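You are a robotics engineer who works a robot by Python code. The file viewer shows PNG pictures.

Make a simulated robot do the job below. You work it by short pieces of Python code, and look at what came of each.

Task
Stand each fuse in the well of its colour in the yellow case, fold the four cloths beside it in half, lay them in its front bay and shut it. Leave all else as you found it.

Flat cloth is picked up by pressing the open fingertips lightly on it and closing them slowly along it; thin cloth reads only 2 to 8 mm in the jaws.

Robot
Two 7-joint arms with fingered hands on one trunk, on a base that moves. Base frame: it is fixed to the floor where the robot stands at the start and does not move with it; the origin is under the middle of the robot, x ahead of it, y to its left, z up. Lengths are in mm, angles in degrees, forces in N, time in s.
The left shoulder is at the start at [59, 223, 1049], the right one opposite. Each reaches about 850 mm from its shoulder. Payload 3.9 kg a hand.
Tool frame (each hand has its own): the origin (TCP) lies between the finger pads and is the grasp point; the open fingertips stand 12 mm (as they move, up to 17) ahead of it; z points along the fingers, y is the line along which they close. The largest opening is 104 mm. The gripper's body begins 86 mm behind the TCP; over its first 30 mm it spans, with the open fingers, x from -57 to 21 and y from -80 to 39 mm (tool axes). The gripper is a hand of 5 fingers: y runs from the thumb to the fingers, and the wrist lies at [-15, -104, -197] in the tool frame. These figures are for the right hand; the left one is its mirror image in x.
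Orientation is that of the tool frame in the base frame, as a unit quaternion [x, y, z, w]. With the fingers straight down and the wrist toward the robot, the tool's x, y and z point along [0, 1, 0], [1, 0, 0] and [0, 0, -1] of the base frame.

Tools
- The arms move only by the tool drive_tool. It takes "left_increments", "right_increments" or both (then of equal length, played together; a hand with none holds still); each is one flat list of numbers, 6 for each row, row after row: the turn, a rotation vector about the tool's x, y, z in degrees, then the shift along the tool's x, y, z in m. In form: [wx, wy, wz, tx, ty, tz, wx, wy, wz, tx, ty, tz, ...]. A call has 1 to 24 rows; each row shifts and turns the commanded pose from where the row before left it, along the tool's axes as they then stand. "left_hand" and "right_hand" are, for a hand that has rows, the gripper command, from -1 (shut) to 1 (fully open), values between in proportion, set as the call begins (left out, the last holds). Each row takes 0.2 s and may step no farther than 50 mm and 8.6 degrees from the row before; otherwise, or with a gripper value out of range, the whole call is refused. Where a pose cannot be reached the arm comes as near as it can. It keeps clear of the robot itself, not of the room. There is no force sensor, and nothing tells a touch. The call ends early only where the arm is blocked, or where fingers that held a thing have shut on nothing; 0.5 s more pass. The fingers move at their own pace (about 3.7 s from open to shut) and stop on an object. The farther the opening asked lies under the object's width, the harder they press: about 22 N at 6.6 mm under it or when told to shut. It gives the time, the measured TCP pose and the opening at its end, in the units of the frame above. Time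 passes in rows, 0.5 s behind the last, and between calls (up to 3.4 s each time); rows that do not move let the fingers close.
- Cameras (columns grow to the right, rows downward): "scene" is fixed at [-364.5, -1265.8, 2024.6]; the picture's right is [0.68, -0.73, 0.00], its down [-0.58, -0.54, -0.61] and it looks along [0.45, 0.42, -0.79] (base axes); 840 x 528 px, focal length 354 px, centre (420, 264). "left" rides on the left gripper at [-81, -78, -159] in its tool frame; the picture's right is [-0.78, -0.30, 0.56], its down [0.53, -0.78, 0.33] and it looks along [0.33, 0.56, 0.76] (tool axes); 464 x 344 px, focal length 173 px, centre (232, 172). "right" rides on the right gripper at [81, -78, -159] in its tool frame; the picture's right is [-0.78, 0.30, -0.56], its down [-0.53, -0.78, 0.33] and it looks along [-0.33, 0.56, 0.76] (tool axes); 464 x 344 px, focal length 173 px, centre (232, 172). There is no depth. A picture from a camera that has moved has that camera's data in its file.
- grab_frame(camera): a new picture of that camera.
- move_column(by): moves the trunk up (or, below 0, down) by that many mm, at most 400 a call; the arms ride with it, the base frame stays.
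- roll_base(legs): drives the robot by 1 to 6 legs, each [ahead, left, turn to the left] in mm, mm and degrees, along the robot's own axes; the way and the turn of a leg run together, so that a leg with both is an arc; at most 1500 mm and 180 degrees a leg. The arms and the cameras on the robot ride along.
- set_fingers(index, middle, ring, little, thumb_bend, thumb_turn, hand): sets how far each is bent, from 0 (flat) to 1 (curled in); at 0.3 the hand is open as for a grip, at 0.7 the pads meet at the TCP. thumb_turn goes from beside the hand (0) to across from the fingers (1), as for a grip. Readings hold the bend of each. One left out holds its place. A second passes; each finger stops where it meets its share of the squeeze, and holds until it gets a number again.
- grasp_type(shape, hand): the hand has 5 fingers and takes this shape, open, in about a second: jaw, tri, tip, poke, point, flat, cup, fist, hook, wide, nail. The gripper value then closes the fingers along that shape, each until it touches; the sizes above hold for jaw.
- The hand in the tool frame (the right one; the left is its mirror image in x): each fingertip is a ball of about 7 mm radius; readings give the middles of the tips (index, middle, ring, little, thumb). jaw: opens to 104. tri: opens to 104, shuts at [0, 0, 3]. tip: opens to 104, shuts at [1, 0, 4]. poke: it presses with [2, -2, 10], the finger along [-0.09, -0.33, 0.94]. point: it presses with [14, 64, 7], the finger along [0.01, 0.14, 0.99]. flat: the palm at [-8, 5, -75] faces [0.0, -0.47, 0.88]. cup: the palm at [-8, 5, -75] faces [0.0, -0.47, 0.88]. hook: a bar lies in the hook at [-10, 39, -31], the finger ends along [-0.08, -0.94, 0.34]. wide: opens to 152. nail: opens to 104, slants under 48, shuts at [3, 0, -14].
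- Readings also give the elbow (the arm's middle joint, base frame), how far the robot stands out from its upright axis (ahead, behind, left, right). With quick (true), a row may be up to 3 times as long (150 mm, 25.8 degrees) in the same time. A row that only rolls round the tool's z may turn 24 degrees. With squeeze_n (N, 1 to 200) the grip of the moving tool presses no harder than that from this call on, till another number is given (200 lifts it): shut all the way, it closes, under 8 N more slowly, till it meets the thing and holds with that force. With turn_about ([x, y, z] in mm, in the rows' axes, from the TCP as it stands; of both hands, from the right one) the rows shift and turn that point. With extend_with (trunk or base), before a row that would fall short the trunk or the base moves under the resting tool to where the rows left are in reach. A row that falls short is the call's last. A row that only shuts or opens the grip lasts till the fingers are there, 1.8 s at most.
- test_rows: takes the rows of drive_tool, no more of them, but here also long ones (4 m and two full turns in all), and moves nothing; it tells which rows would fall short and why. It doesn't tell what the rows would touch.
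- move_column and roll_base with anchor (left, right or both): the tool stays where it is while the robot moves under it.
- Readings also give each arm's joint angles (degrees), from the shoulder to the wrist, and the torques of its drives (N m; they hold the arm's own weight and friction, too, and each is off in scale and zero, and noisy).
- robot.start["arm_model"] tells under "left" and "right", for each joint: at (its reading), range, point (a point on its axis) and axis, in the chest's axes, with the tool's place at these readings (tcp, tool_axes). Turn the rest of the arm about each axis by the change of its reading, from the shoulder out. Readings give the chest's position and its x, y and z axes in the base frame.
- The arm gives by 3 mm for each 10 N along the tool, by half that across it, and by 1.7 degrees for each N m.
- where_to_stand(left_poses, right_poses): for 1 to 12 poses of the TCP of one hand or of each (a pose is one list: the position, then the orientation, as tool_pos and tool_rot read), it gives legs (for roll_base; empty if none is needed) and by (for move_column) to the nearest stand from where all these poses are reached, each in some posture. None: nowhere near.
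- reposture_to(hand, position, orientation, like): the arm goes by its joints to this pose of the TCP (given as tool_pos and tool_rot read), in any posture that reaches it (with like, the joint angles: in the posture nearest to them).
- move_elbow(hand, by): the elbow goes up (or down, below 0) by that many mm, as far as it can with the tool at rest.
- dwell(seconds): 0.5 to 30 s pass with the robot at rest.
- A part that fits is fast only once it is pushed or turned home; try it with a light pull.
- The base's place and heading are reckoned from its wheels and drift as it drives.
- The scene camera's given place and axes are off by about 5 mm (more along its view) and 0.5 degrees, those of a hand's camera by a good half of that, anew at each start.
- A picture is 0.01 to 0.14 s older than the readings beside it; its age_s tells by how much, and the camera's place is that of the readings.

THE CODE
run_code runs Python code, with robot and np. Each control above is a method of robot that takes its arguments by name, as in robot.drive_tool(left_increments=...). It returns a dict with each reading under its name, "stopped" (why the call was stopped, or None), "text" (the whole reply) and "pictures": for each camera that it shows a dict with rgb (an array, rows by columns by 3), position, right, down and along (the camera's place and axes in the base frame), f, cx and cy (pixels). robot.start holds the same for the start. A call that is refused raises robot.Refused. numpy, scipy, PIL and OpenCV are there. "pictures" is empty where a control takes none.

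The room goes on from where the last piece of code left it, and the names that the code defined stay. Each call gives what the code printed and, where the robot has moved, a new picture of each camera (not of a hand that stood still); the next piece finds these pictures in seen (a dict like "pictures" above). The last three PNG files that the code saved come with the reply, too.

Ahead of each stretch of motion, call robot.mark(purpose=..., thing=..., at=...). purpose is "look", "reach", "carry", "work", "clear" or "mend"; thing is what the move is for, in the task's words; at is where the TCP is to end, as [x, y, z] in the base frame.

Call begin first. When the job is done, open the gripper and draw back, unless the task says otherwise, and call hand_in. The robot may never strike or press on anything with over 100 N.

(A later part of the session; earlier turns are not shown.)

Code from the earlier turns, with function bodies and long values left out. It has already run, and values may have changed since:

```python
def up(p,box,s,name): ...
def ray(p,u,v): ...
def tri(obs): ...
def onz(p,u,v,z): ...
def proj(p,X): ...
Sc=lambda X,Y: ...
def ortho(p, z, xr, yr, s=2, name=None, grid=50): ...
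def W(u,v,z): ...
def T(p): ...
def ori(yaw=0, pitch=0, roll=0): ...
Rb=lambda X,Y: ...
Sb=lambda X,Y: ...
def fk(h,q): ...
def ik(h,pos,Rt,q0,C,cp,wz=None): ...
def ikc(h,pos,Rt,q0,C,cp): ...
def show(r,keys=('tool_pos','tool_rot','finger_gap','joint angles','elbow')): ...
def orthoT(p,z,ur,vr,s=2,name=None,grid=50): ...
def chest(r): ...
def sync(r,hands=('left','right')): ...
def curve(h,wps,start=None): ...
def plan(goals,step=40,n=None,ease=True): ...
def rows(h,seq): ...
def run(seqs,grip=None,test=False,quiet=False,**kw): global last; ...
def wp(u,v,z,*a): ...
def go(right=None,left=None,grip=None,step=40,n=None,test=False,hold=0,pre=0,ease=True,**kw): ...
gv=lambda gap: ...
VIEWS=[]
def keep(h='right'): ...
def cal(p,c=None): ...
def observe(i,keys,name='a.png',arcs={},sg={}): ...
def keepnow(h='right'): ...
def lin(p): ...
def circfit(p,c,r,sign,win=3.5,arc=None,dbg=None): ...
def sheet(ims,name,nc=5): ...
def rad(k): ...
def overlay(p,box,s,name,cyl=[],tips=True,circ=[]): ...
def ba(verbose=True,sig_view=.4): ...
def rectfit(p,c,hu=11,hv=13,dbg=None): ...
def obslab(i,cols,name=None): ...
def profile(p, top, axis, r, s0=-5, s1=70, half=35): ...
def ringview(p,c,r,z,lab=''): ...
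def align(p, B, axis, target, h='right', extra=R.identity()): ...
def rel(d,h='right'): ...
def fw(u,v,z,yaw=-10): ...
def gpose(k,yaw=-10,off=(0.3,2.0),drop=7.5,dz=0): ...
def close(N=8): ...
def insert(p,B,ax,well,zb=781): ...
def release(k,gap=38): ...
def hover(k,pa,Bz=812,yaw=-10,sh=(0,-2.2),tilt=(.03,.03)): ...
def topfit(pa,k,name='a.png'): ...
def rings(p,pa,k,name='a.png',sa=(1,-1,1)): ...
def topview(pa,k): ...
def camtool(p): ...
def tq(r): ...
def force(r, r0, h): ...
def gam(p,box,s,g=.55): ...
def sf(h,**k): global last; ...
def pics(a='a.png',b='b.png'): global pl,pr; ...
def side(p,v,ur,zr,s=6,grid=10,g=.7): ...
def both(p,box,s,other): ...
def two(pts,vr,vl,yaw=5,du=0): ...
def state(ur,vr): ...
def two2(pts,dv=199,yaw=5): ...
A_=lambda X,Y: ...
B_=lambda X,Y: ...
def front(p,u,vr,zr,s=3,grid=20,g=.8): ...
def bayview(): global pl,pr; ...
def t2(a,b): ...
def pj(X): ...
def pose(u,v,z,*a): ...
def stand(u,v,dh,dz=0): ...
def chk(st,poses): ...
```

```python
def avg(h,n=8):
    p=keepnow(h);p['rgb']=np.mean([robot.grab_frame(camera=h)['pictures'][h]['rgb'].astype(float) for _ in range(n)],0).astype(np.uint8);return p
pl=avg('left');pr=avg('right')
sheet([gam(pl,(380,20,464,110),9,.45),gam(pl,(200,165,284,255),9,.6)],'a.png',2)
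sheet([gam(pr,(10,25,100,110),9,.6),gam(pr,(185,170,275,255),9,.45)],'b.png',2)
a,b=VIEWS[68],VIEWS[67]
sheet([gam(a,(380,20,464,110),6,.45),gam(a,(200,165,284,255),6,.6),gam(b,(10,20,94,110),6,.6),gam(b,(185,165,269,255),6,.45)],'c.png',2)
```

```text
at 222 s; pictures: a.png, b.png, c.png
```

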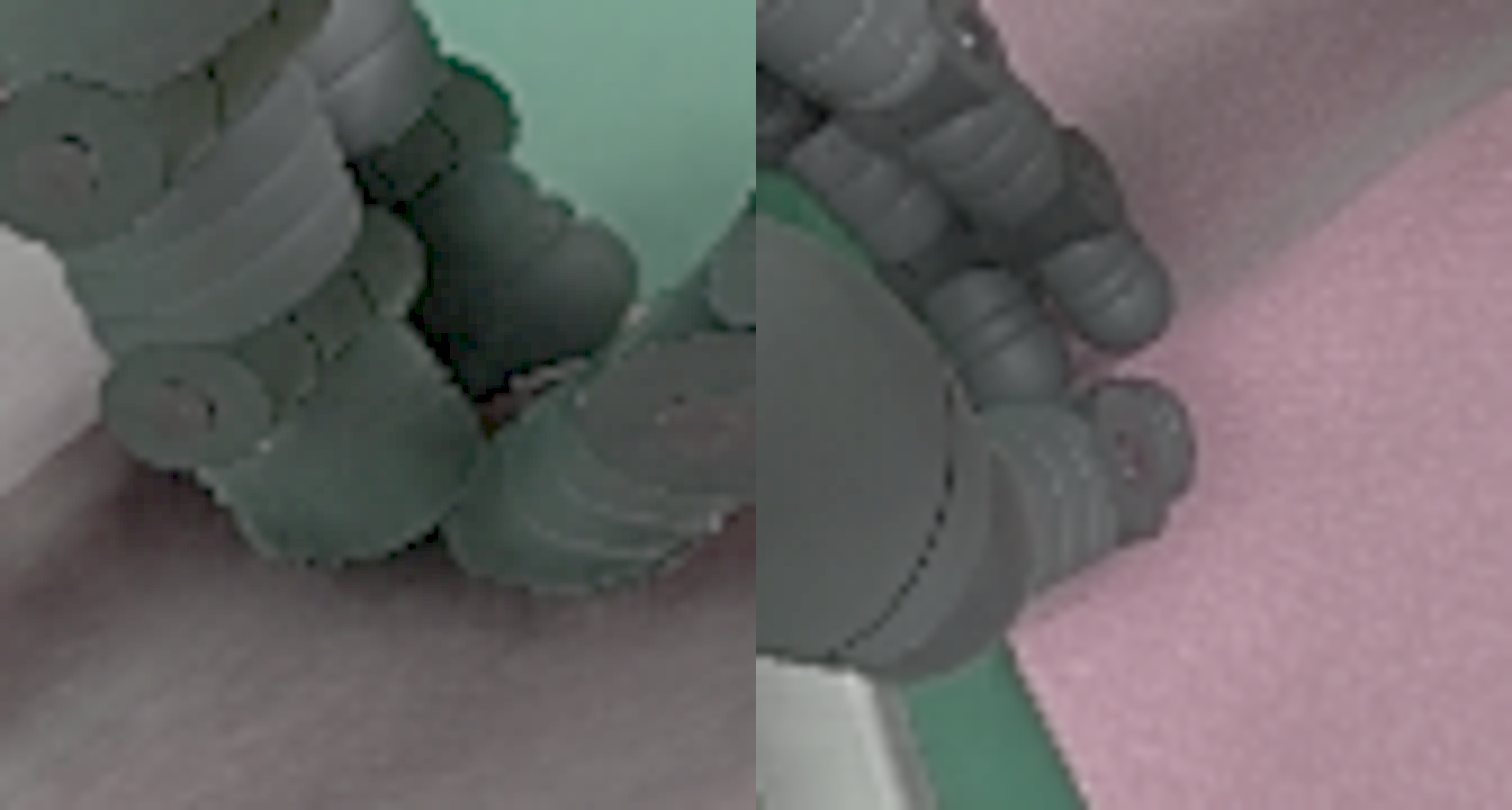

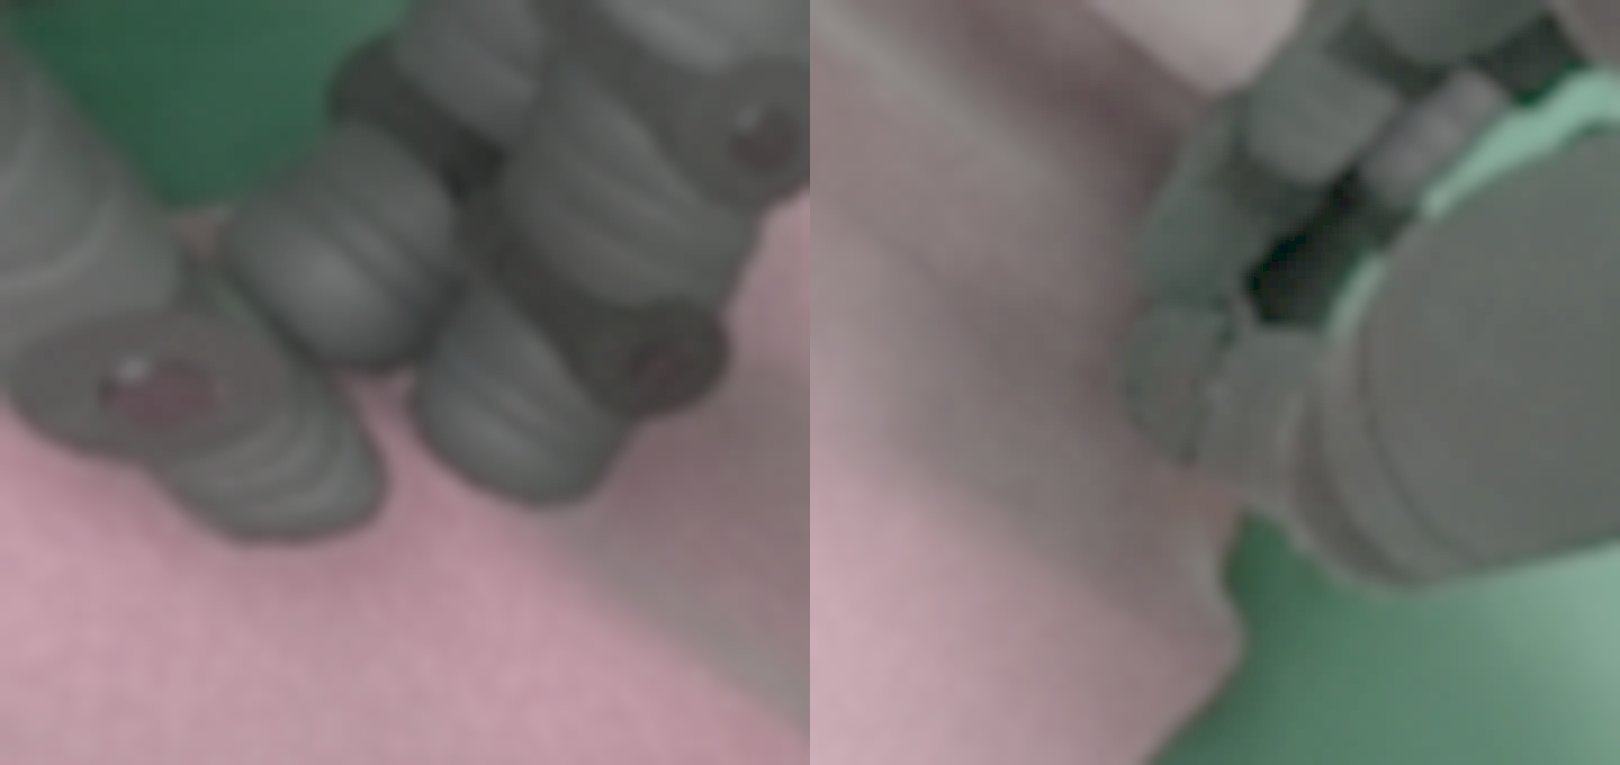

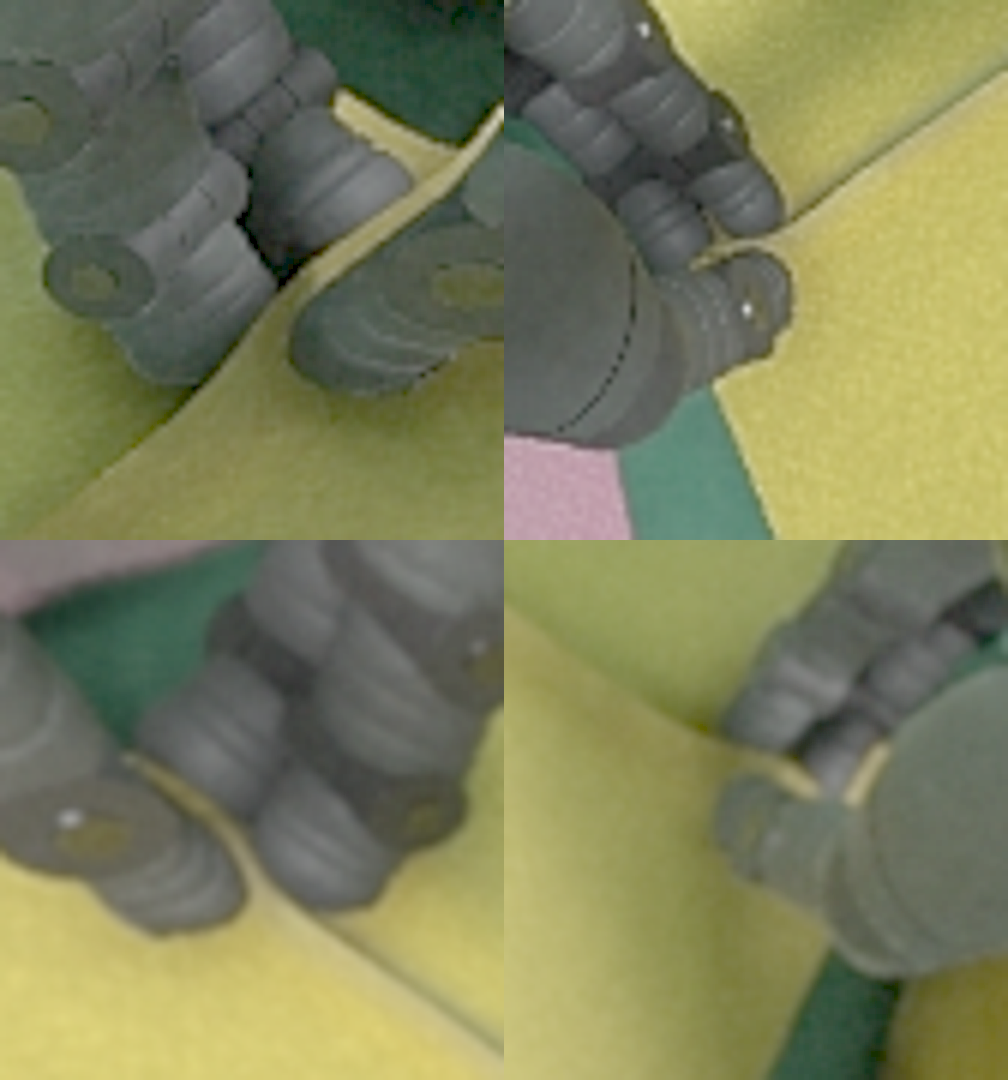

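```python
sf('right',thumb_bend=.73,index=.73,middle=.74)
sf('left',thumb_bend=.73,index=.73,middle=.73)
robot.mark(purpose='work',thing='pink cloth',at=W(918.5,538,812).tolist())
r=go(right=[(918.5,538,812,5,-.5)],left=[(918.5,738,812,-5,.6)],n=3)
state((780,1090),(470,830))
```

```text
right 222.4 None [0.73, 0.73, 0.92, 0.92, 0.69, 1.0] [[6.3, 1.6, 0.2], [-10.3, 1.8, -2.4], [-24.5, -15.9, -48.1], [-33.6, -14.8, -53.5], [-0.1, -9.0, 3.0]] 0.0
left 223.3 None [0.71, 0.73, 0.92, 0.92, 0.69, 1.0] [[-5.0, 6.0, 1.9], [10.6, 1.5, -0.8], [24.3, -16.1, -48.2], [33.8, -15.5, -52.9], [0.0, -8.7, 2.4]] 1.1
left t 224.4 T [918.7 737.9 812. ] err [ 0.2 -0.1  0. ] 0.22 gap 0.0 q [ 97.  27. -89.  58.  78. -51.  16.] elb [ 516.  832. 1025.]
right t 224.4 T [919.  537.9 811.4] err [ 0.5 -0.1 -0.6] 0.33 gap 0.0 q [  94.    9.  -85.   64. -131.   75. -114.] elb [ 678.  243. 1009.]
torq L [20.76, 0.9, 6.75, 0.11, -0.26, 0.78, -0.13] R [13.83, -0.1, 4.15, -0.1, -0.82, -0.05, -0.06]
tips L [[-6.3, 4.9, 1.4], [10.6, 1.5, -0.8], [24.3, -16.1, -48.2], [33.8, -15.5, -52.9], [-0.9, -8.2, 3.1]] 
tips R [[6.3, 1.6, 0.2], [-10.3, 1.8, -2.4], [-24.5, -15.9, -48.1], [-33.6, -14.8, -53.5], [-0.1, -9.0, 3.0]]
[ 2.2 -1.  -1. ] [ 0.1  1.3 -0.4] [918.7 737.9 812. ] [919.  537.9 811.4]
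at 224 s; pictures: scene, right, left, a.png, b.png, c.png
```

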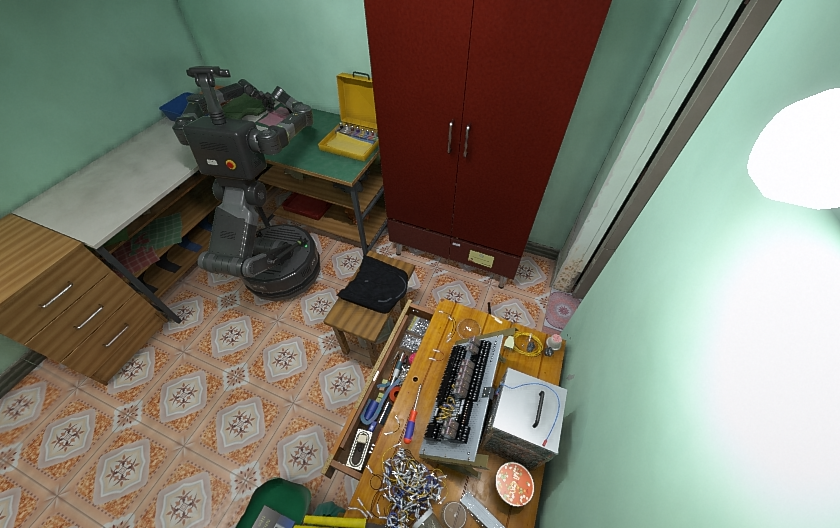

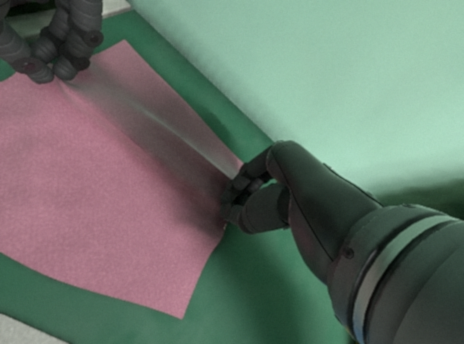

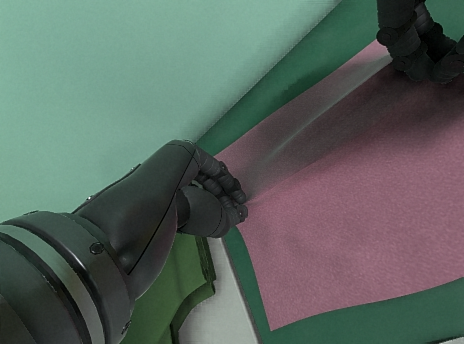

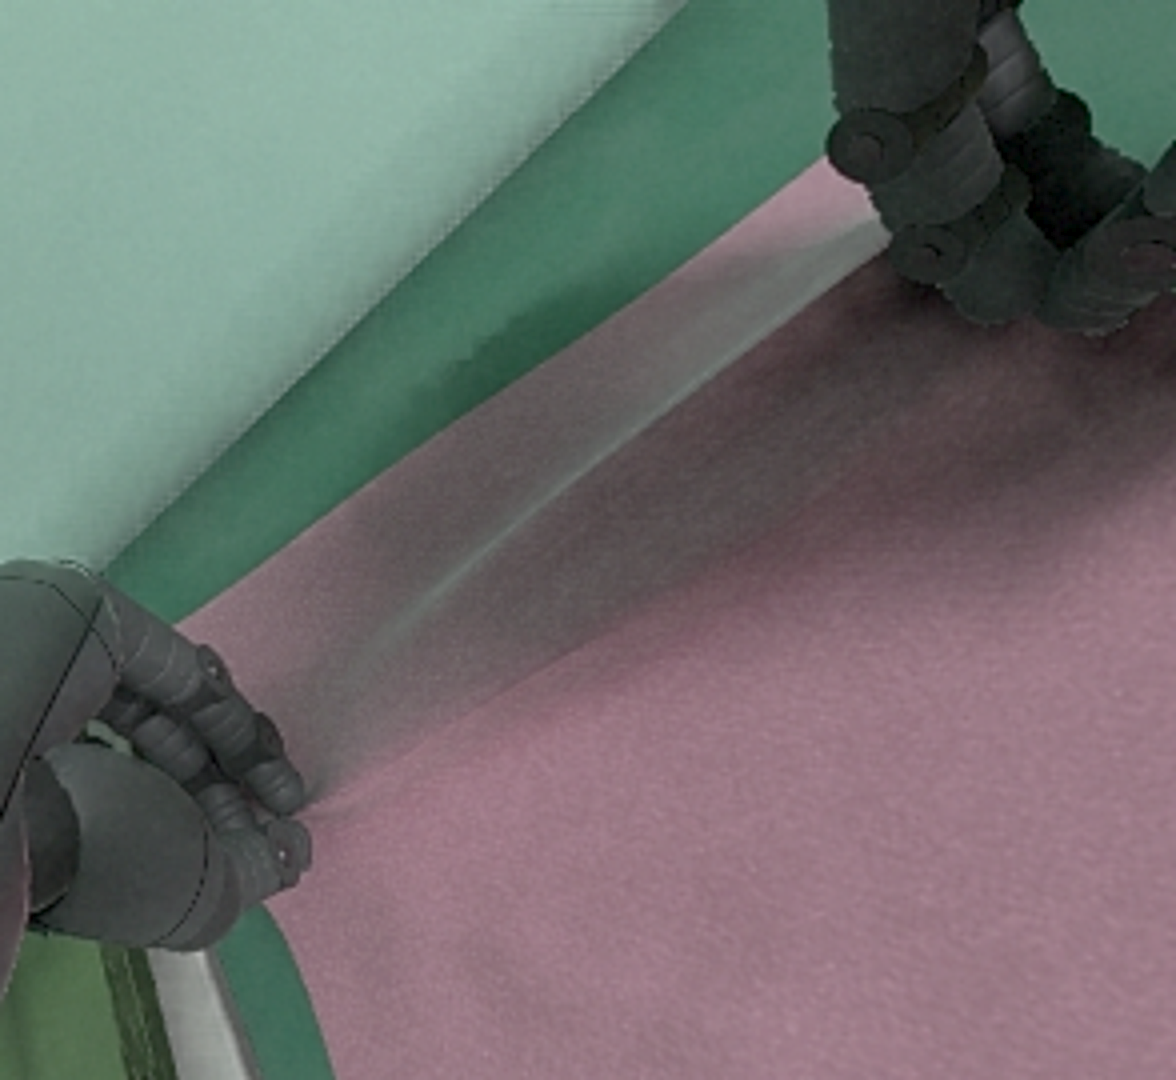

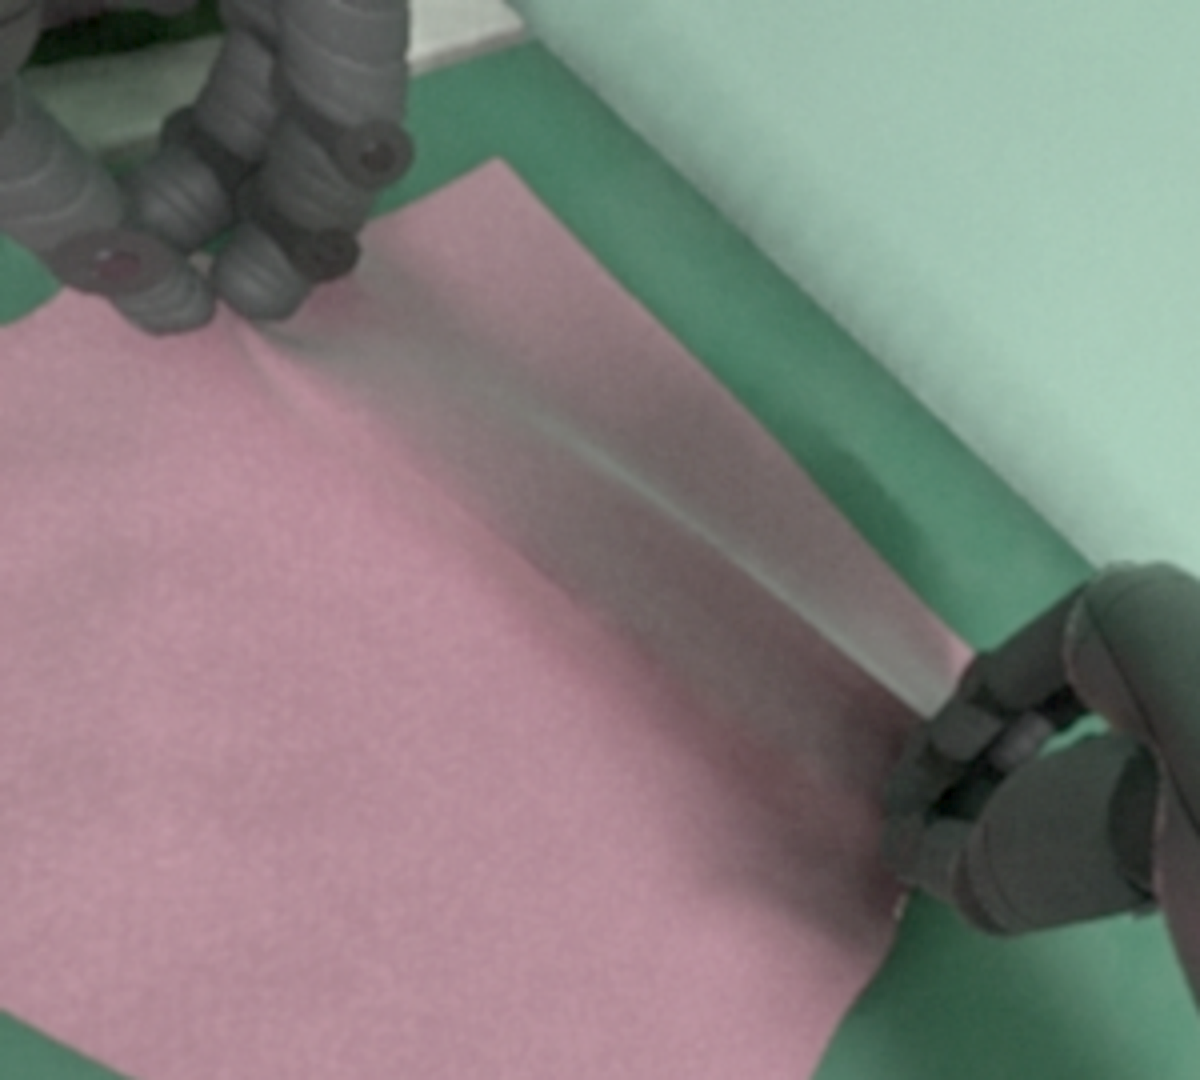

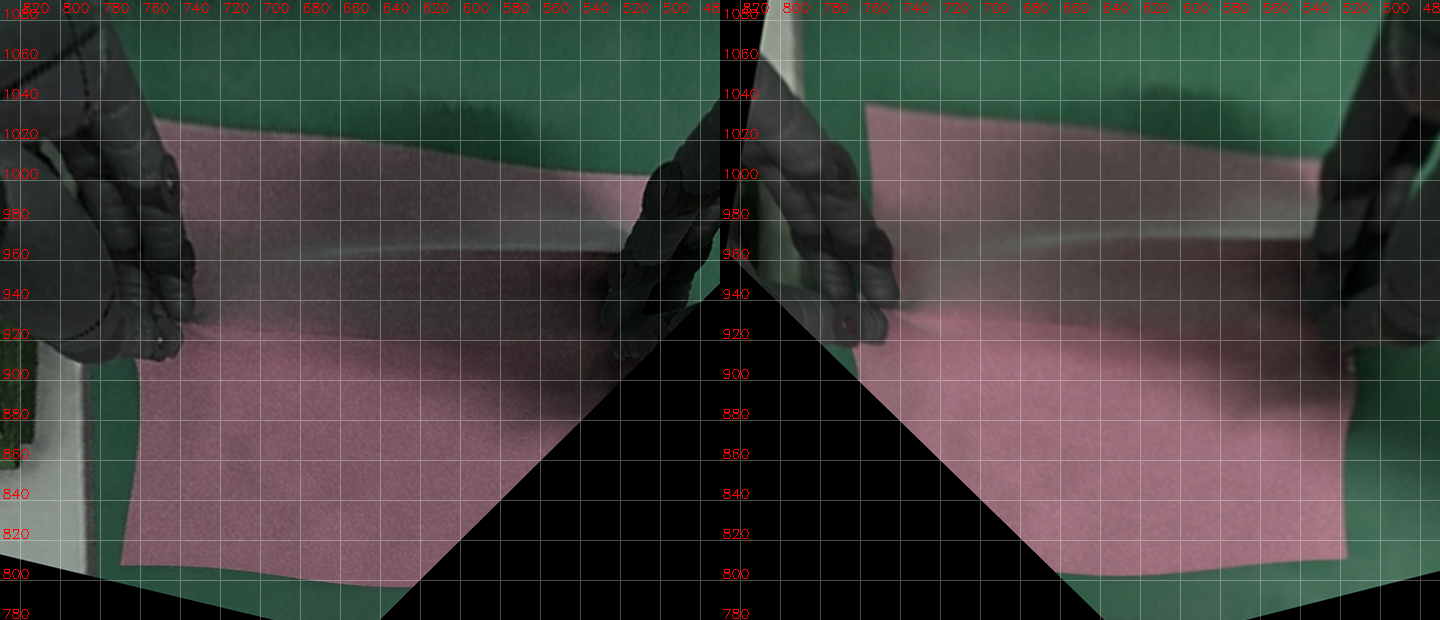

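```python
r=go(right=[(915,538,848,5,-.5)],left=[(915,738,848,-5,.6)],n=3)
state((780,1090),(470,830))
```

```text
left t 225.6 T [915.2 738.8 847.9] err [ 0.2  0.8 -0.1] 0.24 gap 0.0 q [ 99.  28. -88.  59.  78. -55.  16.] elb [ 513.  836. 1040.]
right t 225.6 T [915.3 538.6 848. ] err [0.3 0.6 0. ] 0.33 gap 0.0 q [  97.   10.  -83.   65. -128.   78. -115.] elb [ 679.  241. 1028.]
torq L [20.83, -0.07, 6.56, -0.08, -0.36, 0.79, -0.09] R [13.99, -0.12, 4.05, -0.33, -0.86, -0.07, -0.1]
tips L [[-6.3, 4.9, 1.4], [10.6, 1.5, -0.8], [24.3, -16.1, -48.2], [33.8, -15.5, -52.9], [-0.9, -8.2, 3.1]] 
tips R [[6.3, 1.6, 0.2], [-10.3, 1.8, -2.4], [-24.5, -15.9, -48.1], [-33.6, -14.8, -53.5], [-0.1, -9.0, 3.0]]
[-0.1 -0.3 -0. ] [-0.6  1.  -0.3] [915.2 738.8 847.9] [915.3 538.6 848. ]
at 226 s; pictures: scene, right, left, a.png, b.png, c.png
```

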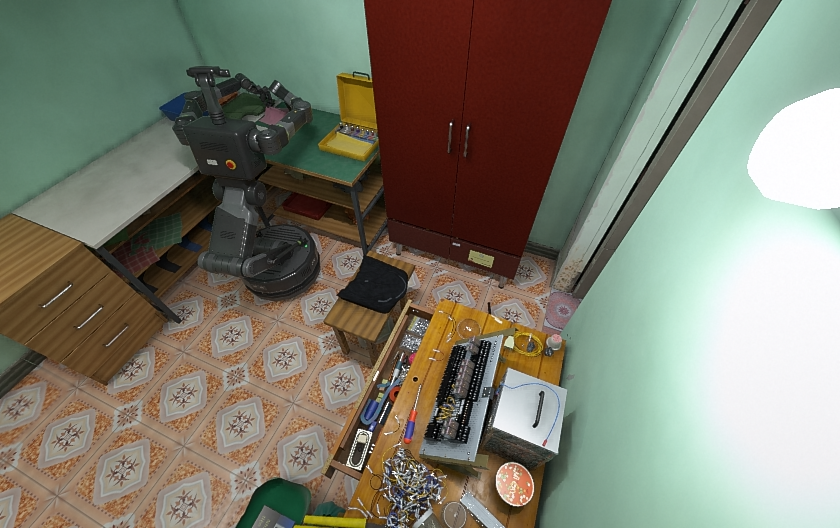

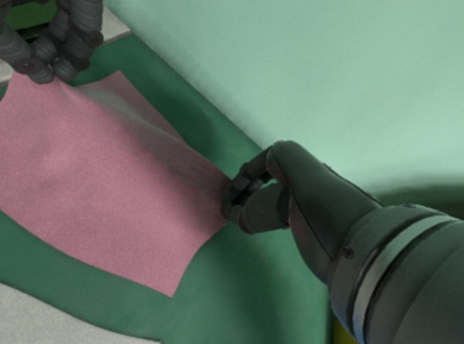

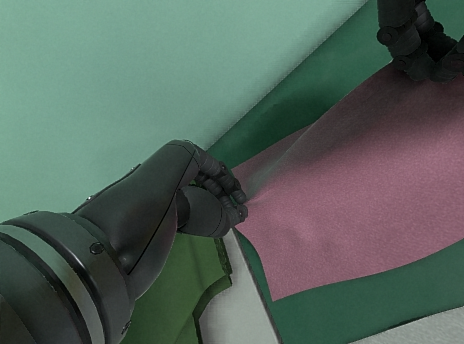

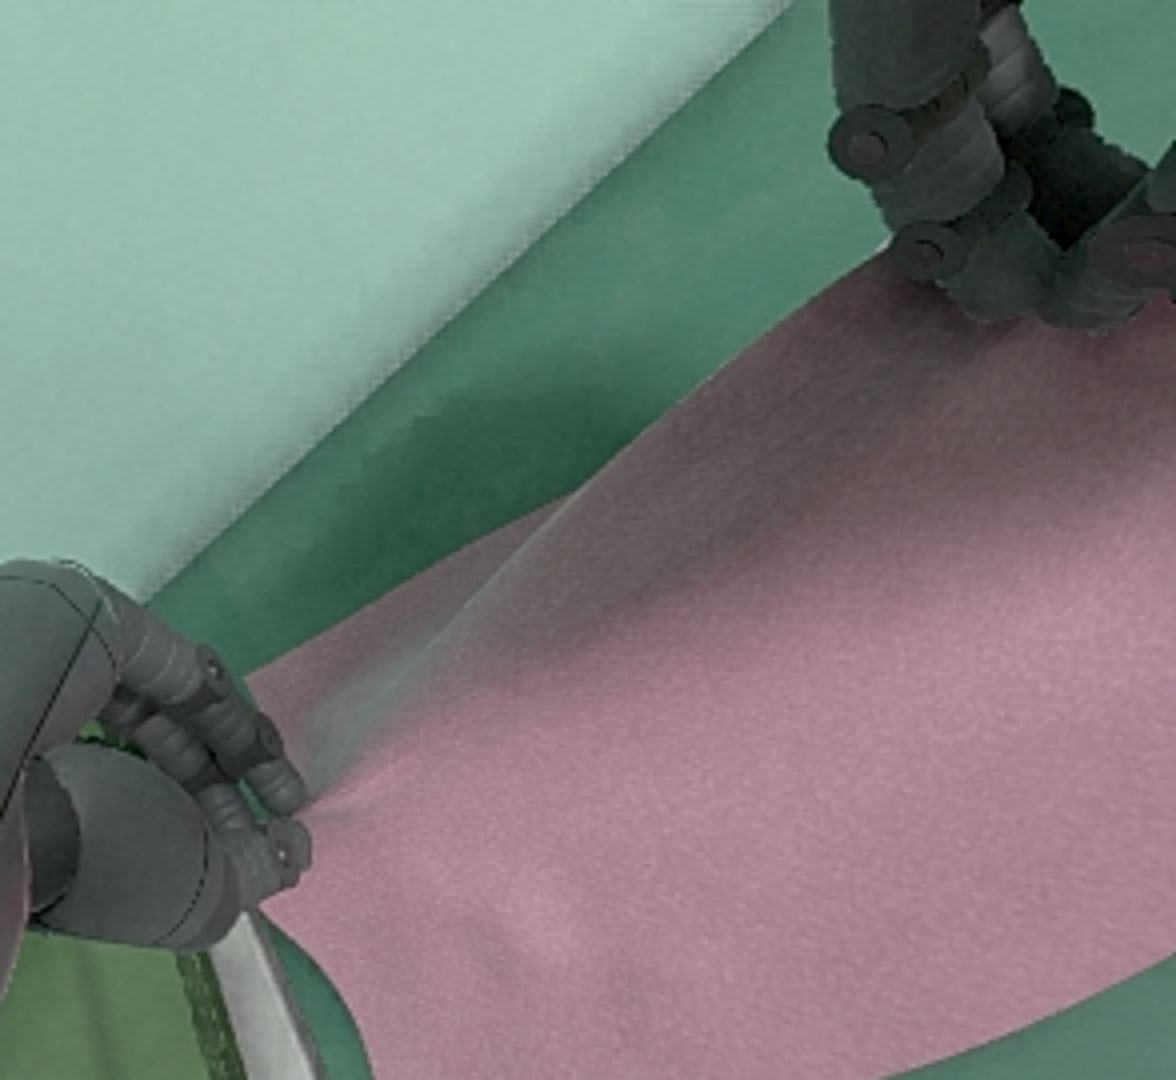

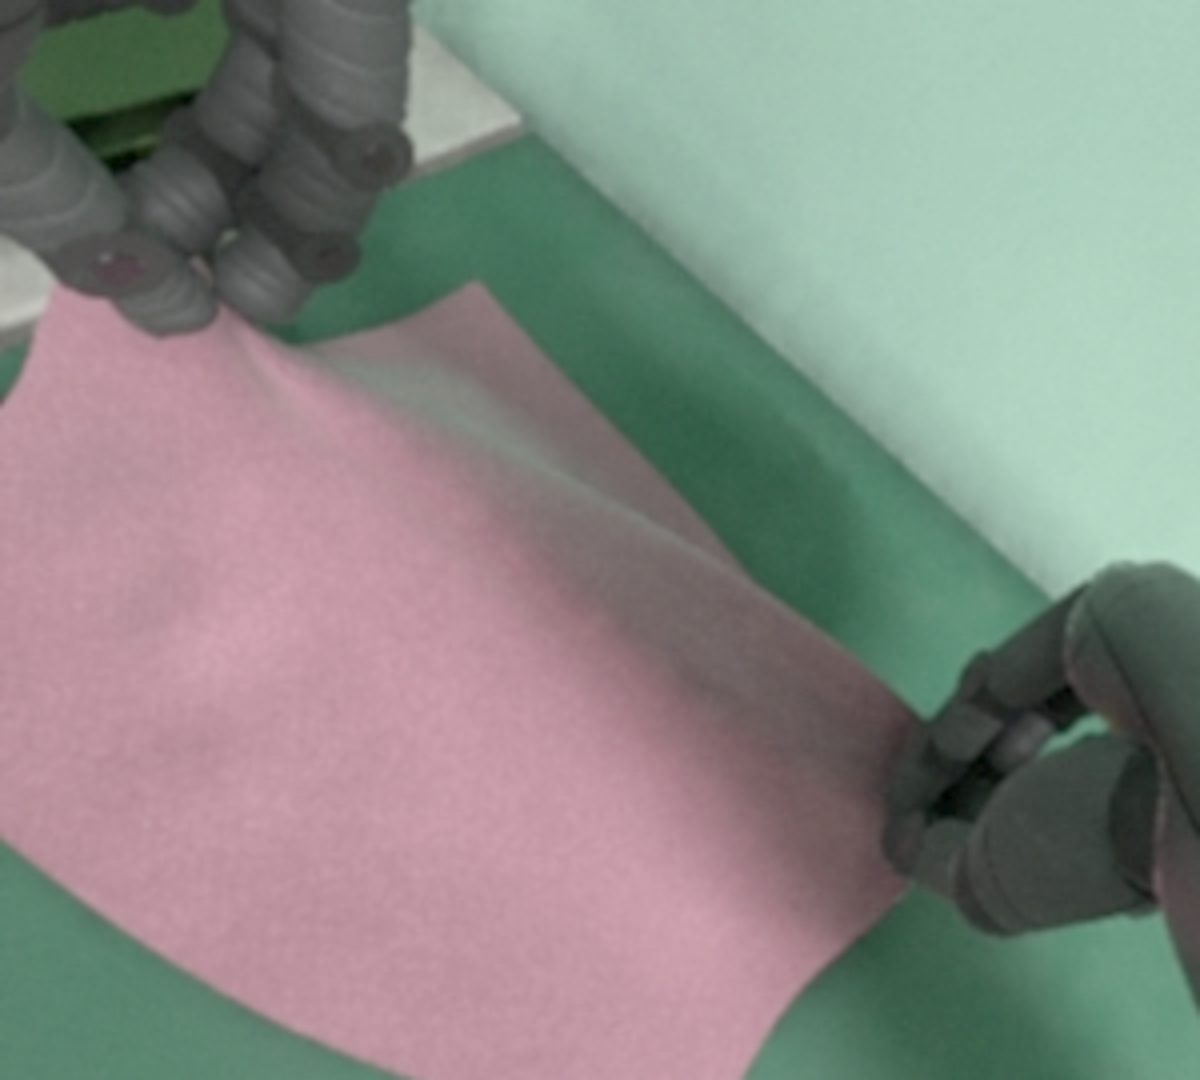

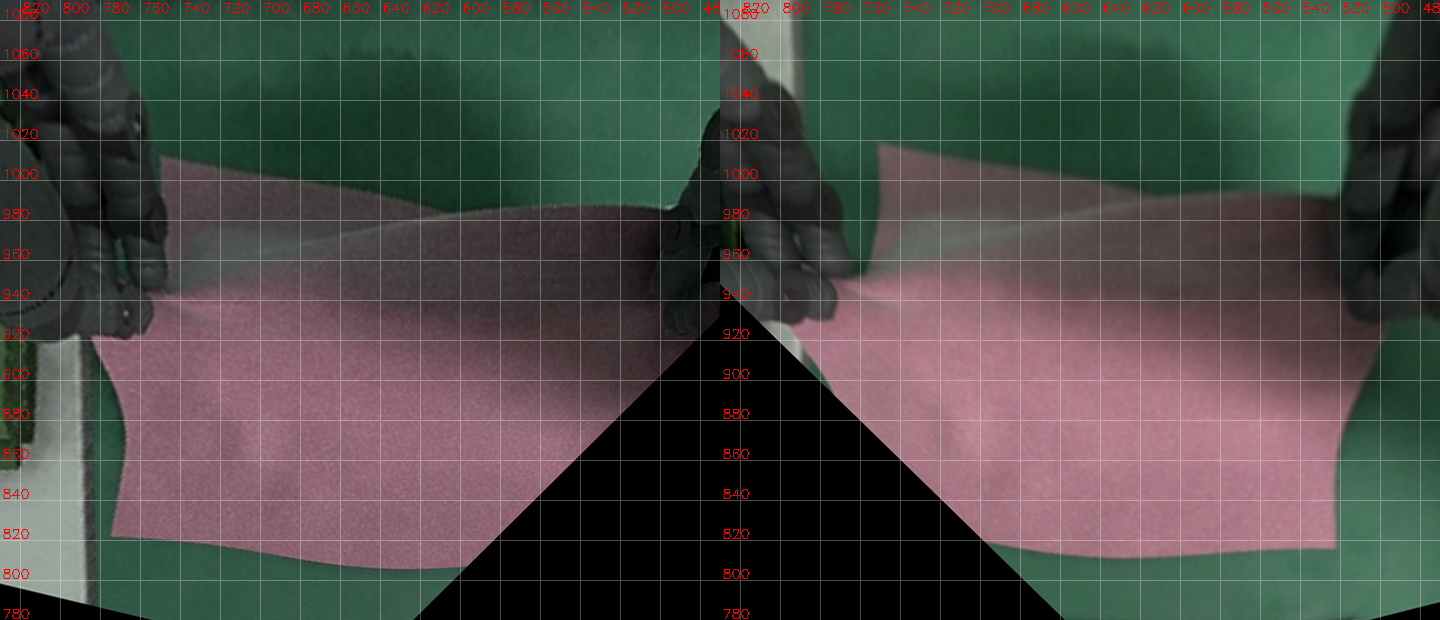

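```python
robot.mark(purpose='mend',thing='pink cloth',at=W(915,538,848).tolist())
sf('right',middle=.62)
state((780,1090),(470,830))
```

```text
right 226.5 None [0.72, 0.62, 0.92, 0.92, 0.69, 1.0] [[6.1, 1.4, 0.7], [-10.7, 17.4, 3.9], [-24.5, -15.9, -48.1], [-33.6, -14.8, -53.5], [-1.0, -7.1, 1.8]] 0.0
torq L [21.17, -0.44, 6.7, 0.11, -0.17, 0.93, -0.06] R [14.13, -0.37, 4.13, -0.07, -0.68, -0.21, -0.06]
tips L [[-6.3, 4.9, 1.4], [10.6, 1.5, -0.8], [24.3, -16.1, -48.2], [33.8, -15.5, -52.9], [-0.1, -7.4, 3.3]] 
tips R [[6.1, 1.4, 0.7], [-10.7, 17.4, 3.9], [-24.5, -15.9, -48.1], [-33.6, -14.8, -53.5], [-1.0, -7.1, 1.8]]
[-0.1  0.2 -0.5] [-0.1  0.8 -0.6] [914.7 738.3 848.4] [915.3 538.5 847.7]
at 227 s; pictures: scene, a.png, b.png, c.png
```

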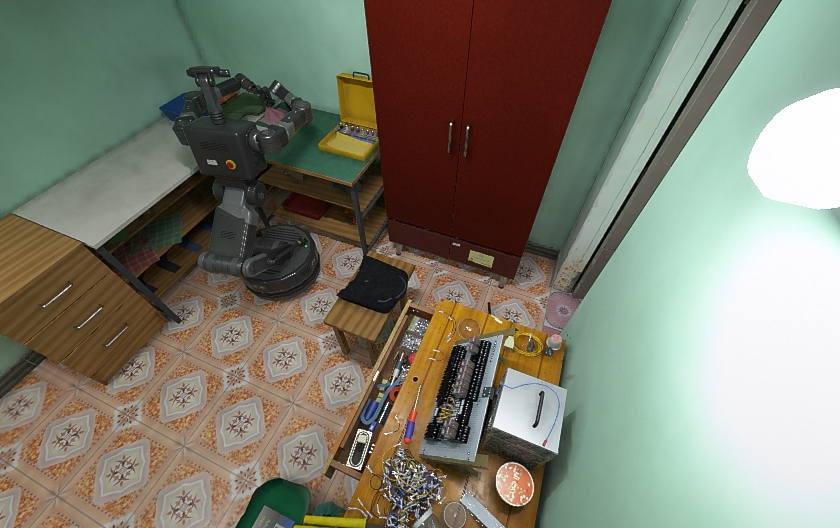

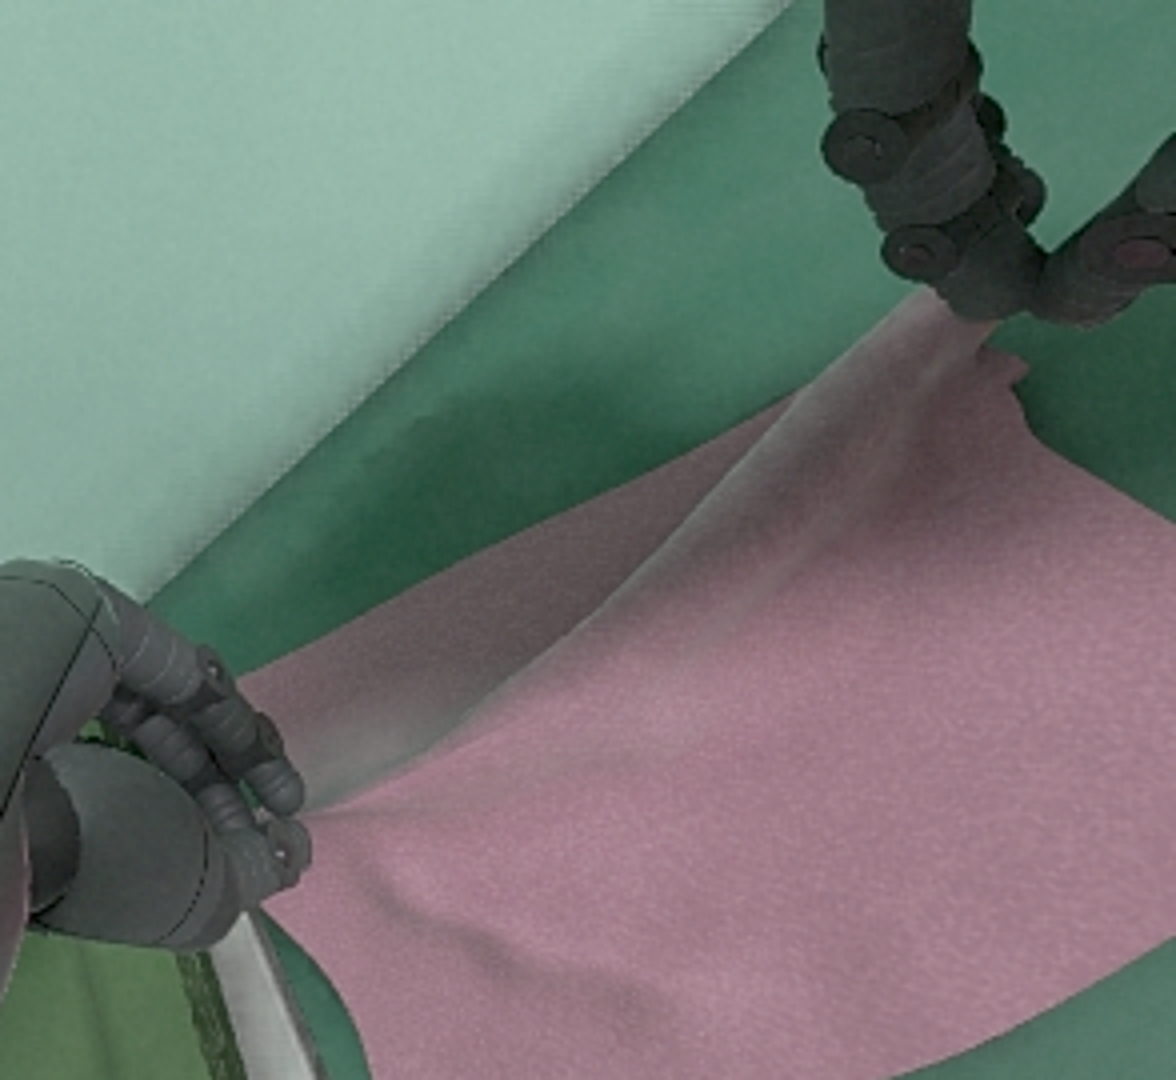

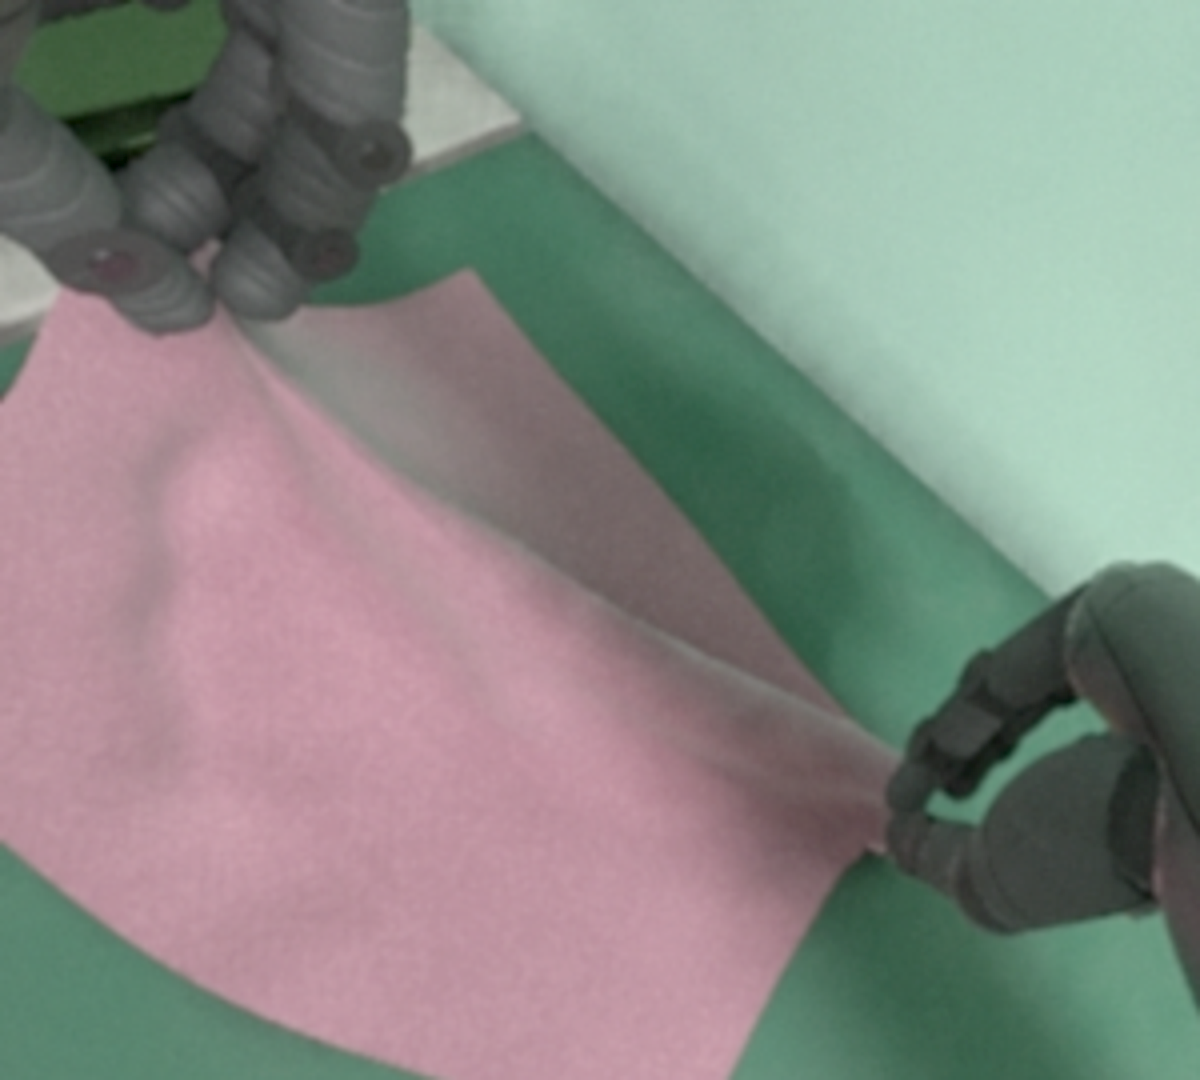

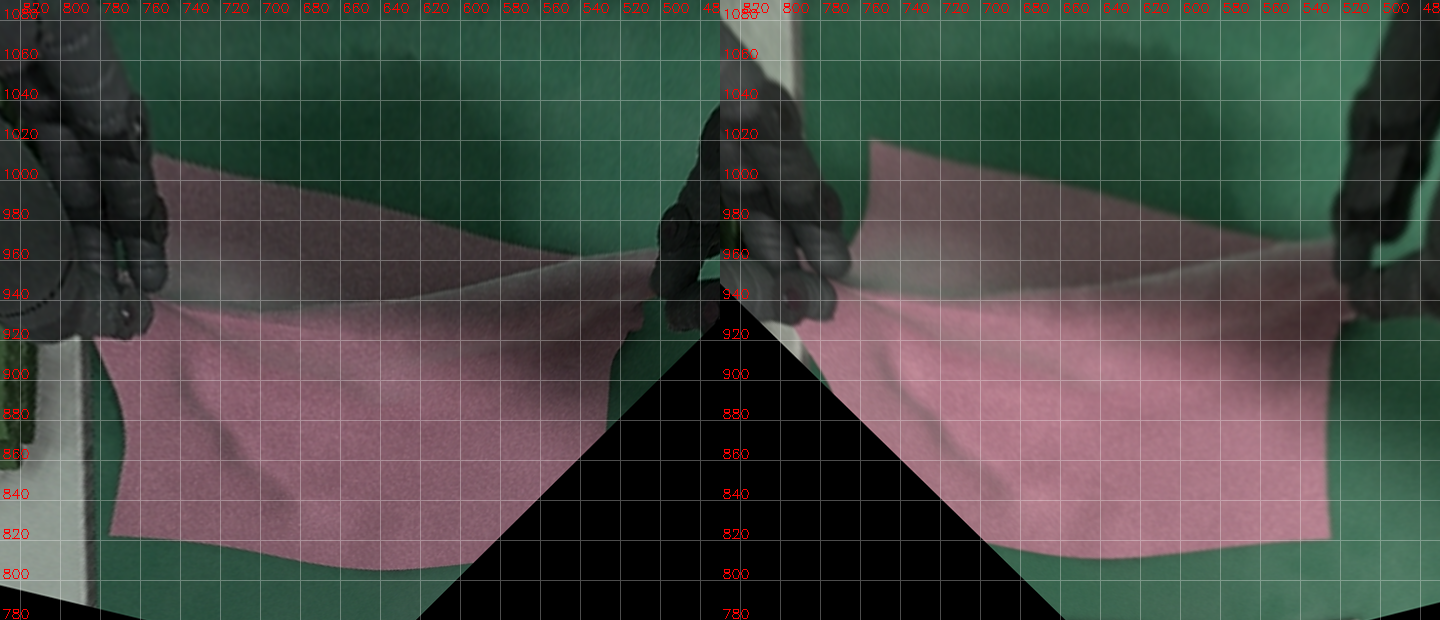

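```python
g=dict(right=[(914,562,842,21,-8),(912,570,815,25,-10),(912,570,806,25,-10)])
go(**g,step=25,test=True)
robot.mark(purpose='mend',thing='pink cloth',at=W(957,566,799).tolist())
sf('right',index=.36,middle=.36,thumb_bend=.35)
r0=go(**g,step=25)
state((780,1090),(470,830))
```

```text
7 rows: every row is in reach
right fingertips at the last pose, as now bent (base frame): [[674.0, 841.0, 804.0], [696.0, 839.0, 799.0], [688.0, 814.0, 856.0], [696.0, 808.0, 860.0], [672.0, 830.0, 805.0]]
right 227.8 None [0.42, 0.36, 0.92, 0.92, 0.34, 0.98] [[5.3, 41.0, 5.4], [-11.0, 49.7, 4.4], [-24.5, -15.9, -48.1], [-33.6, -14.8, -53.5], [-0.3, -53.8, 2.8]] 79.5
right t 229.8 T [912.1 570.5 805.9] err [ 0.1  0.5 -0.1] 0.37 gap 89.7 q [  94.    2.  -81.   46. -115.   69. -146.] elb [ 669.  286. 1013.]
torq L [20.95, -0.18, 6.8, 0.04, -0.13, 0.98, -0.07] R [14.49, -0.67, 2.85, 0.62, -0.34, -0.34, -0.01]
tips L [[-6.3, 4.9, 1.4], [10.6, 1.5, -0.8], [24.3, -16.1, -48.2], [33.8, -15.5, -52.9], [-0.1, -7.4, 3.3]] 
tips R [[5.8, 50.8, 4.4], [-11.3, 51.2, 4.6], [-24.5, -15.9, -48.1], [-33.6, -14.8, -53.5], [-0.3, -53.8, 2.8]]
[0. 0. 0.] [0. 0. 0.] [914.7 738.2 848.4] [912.1 570.5 805.9]
at 230 s; pictures: scene, right, a.png, b.png, c.png
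```

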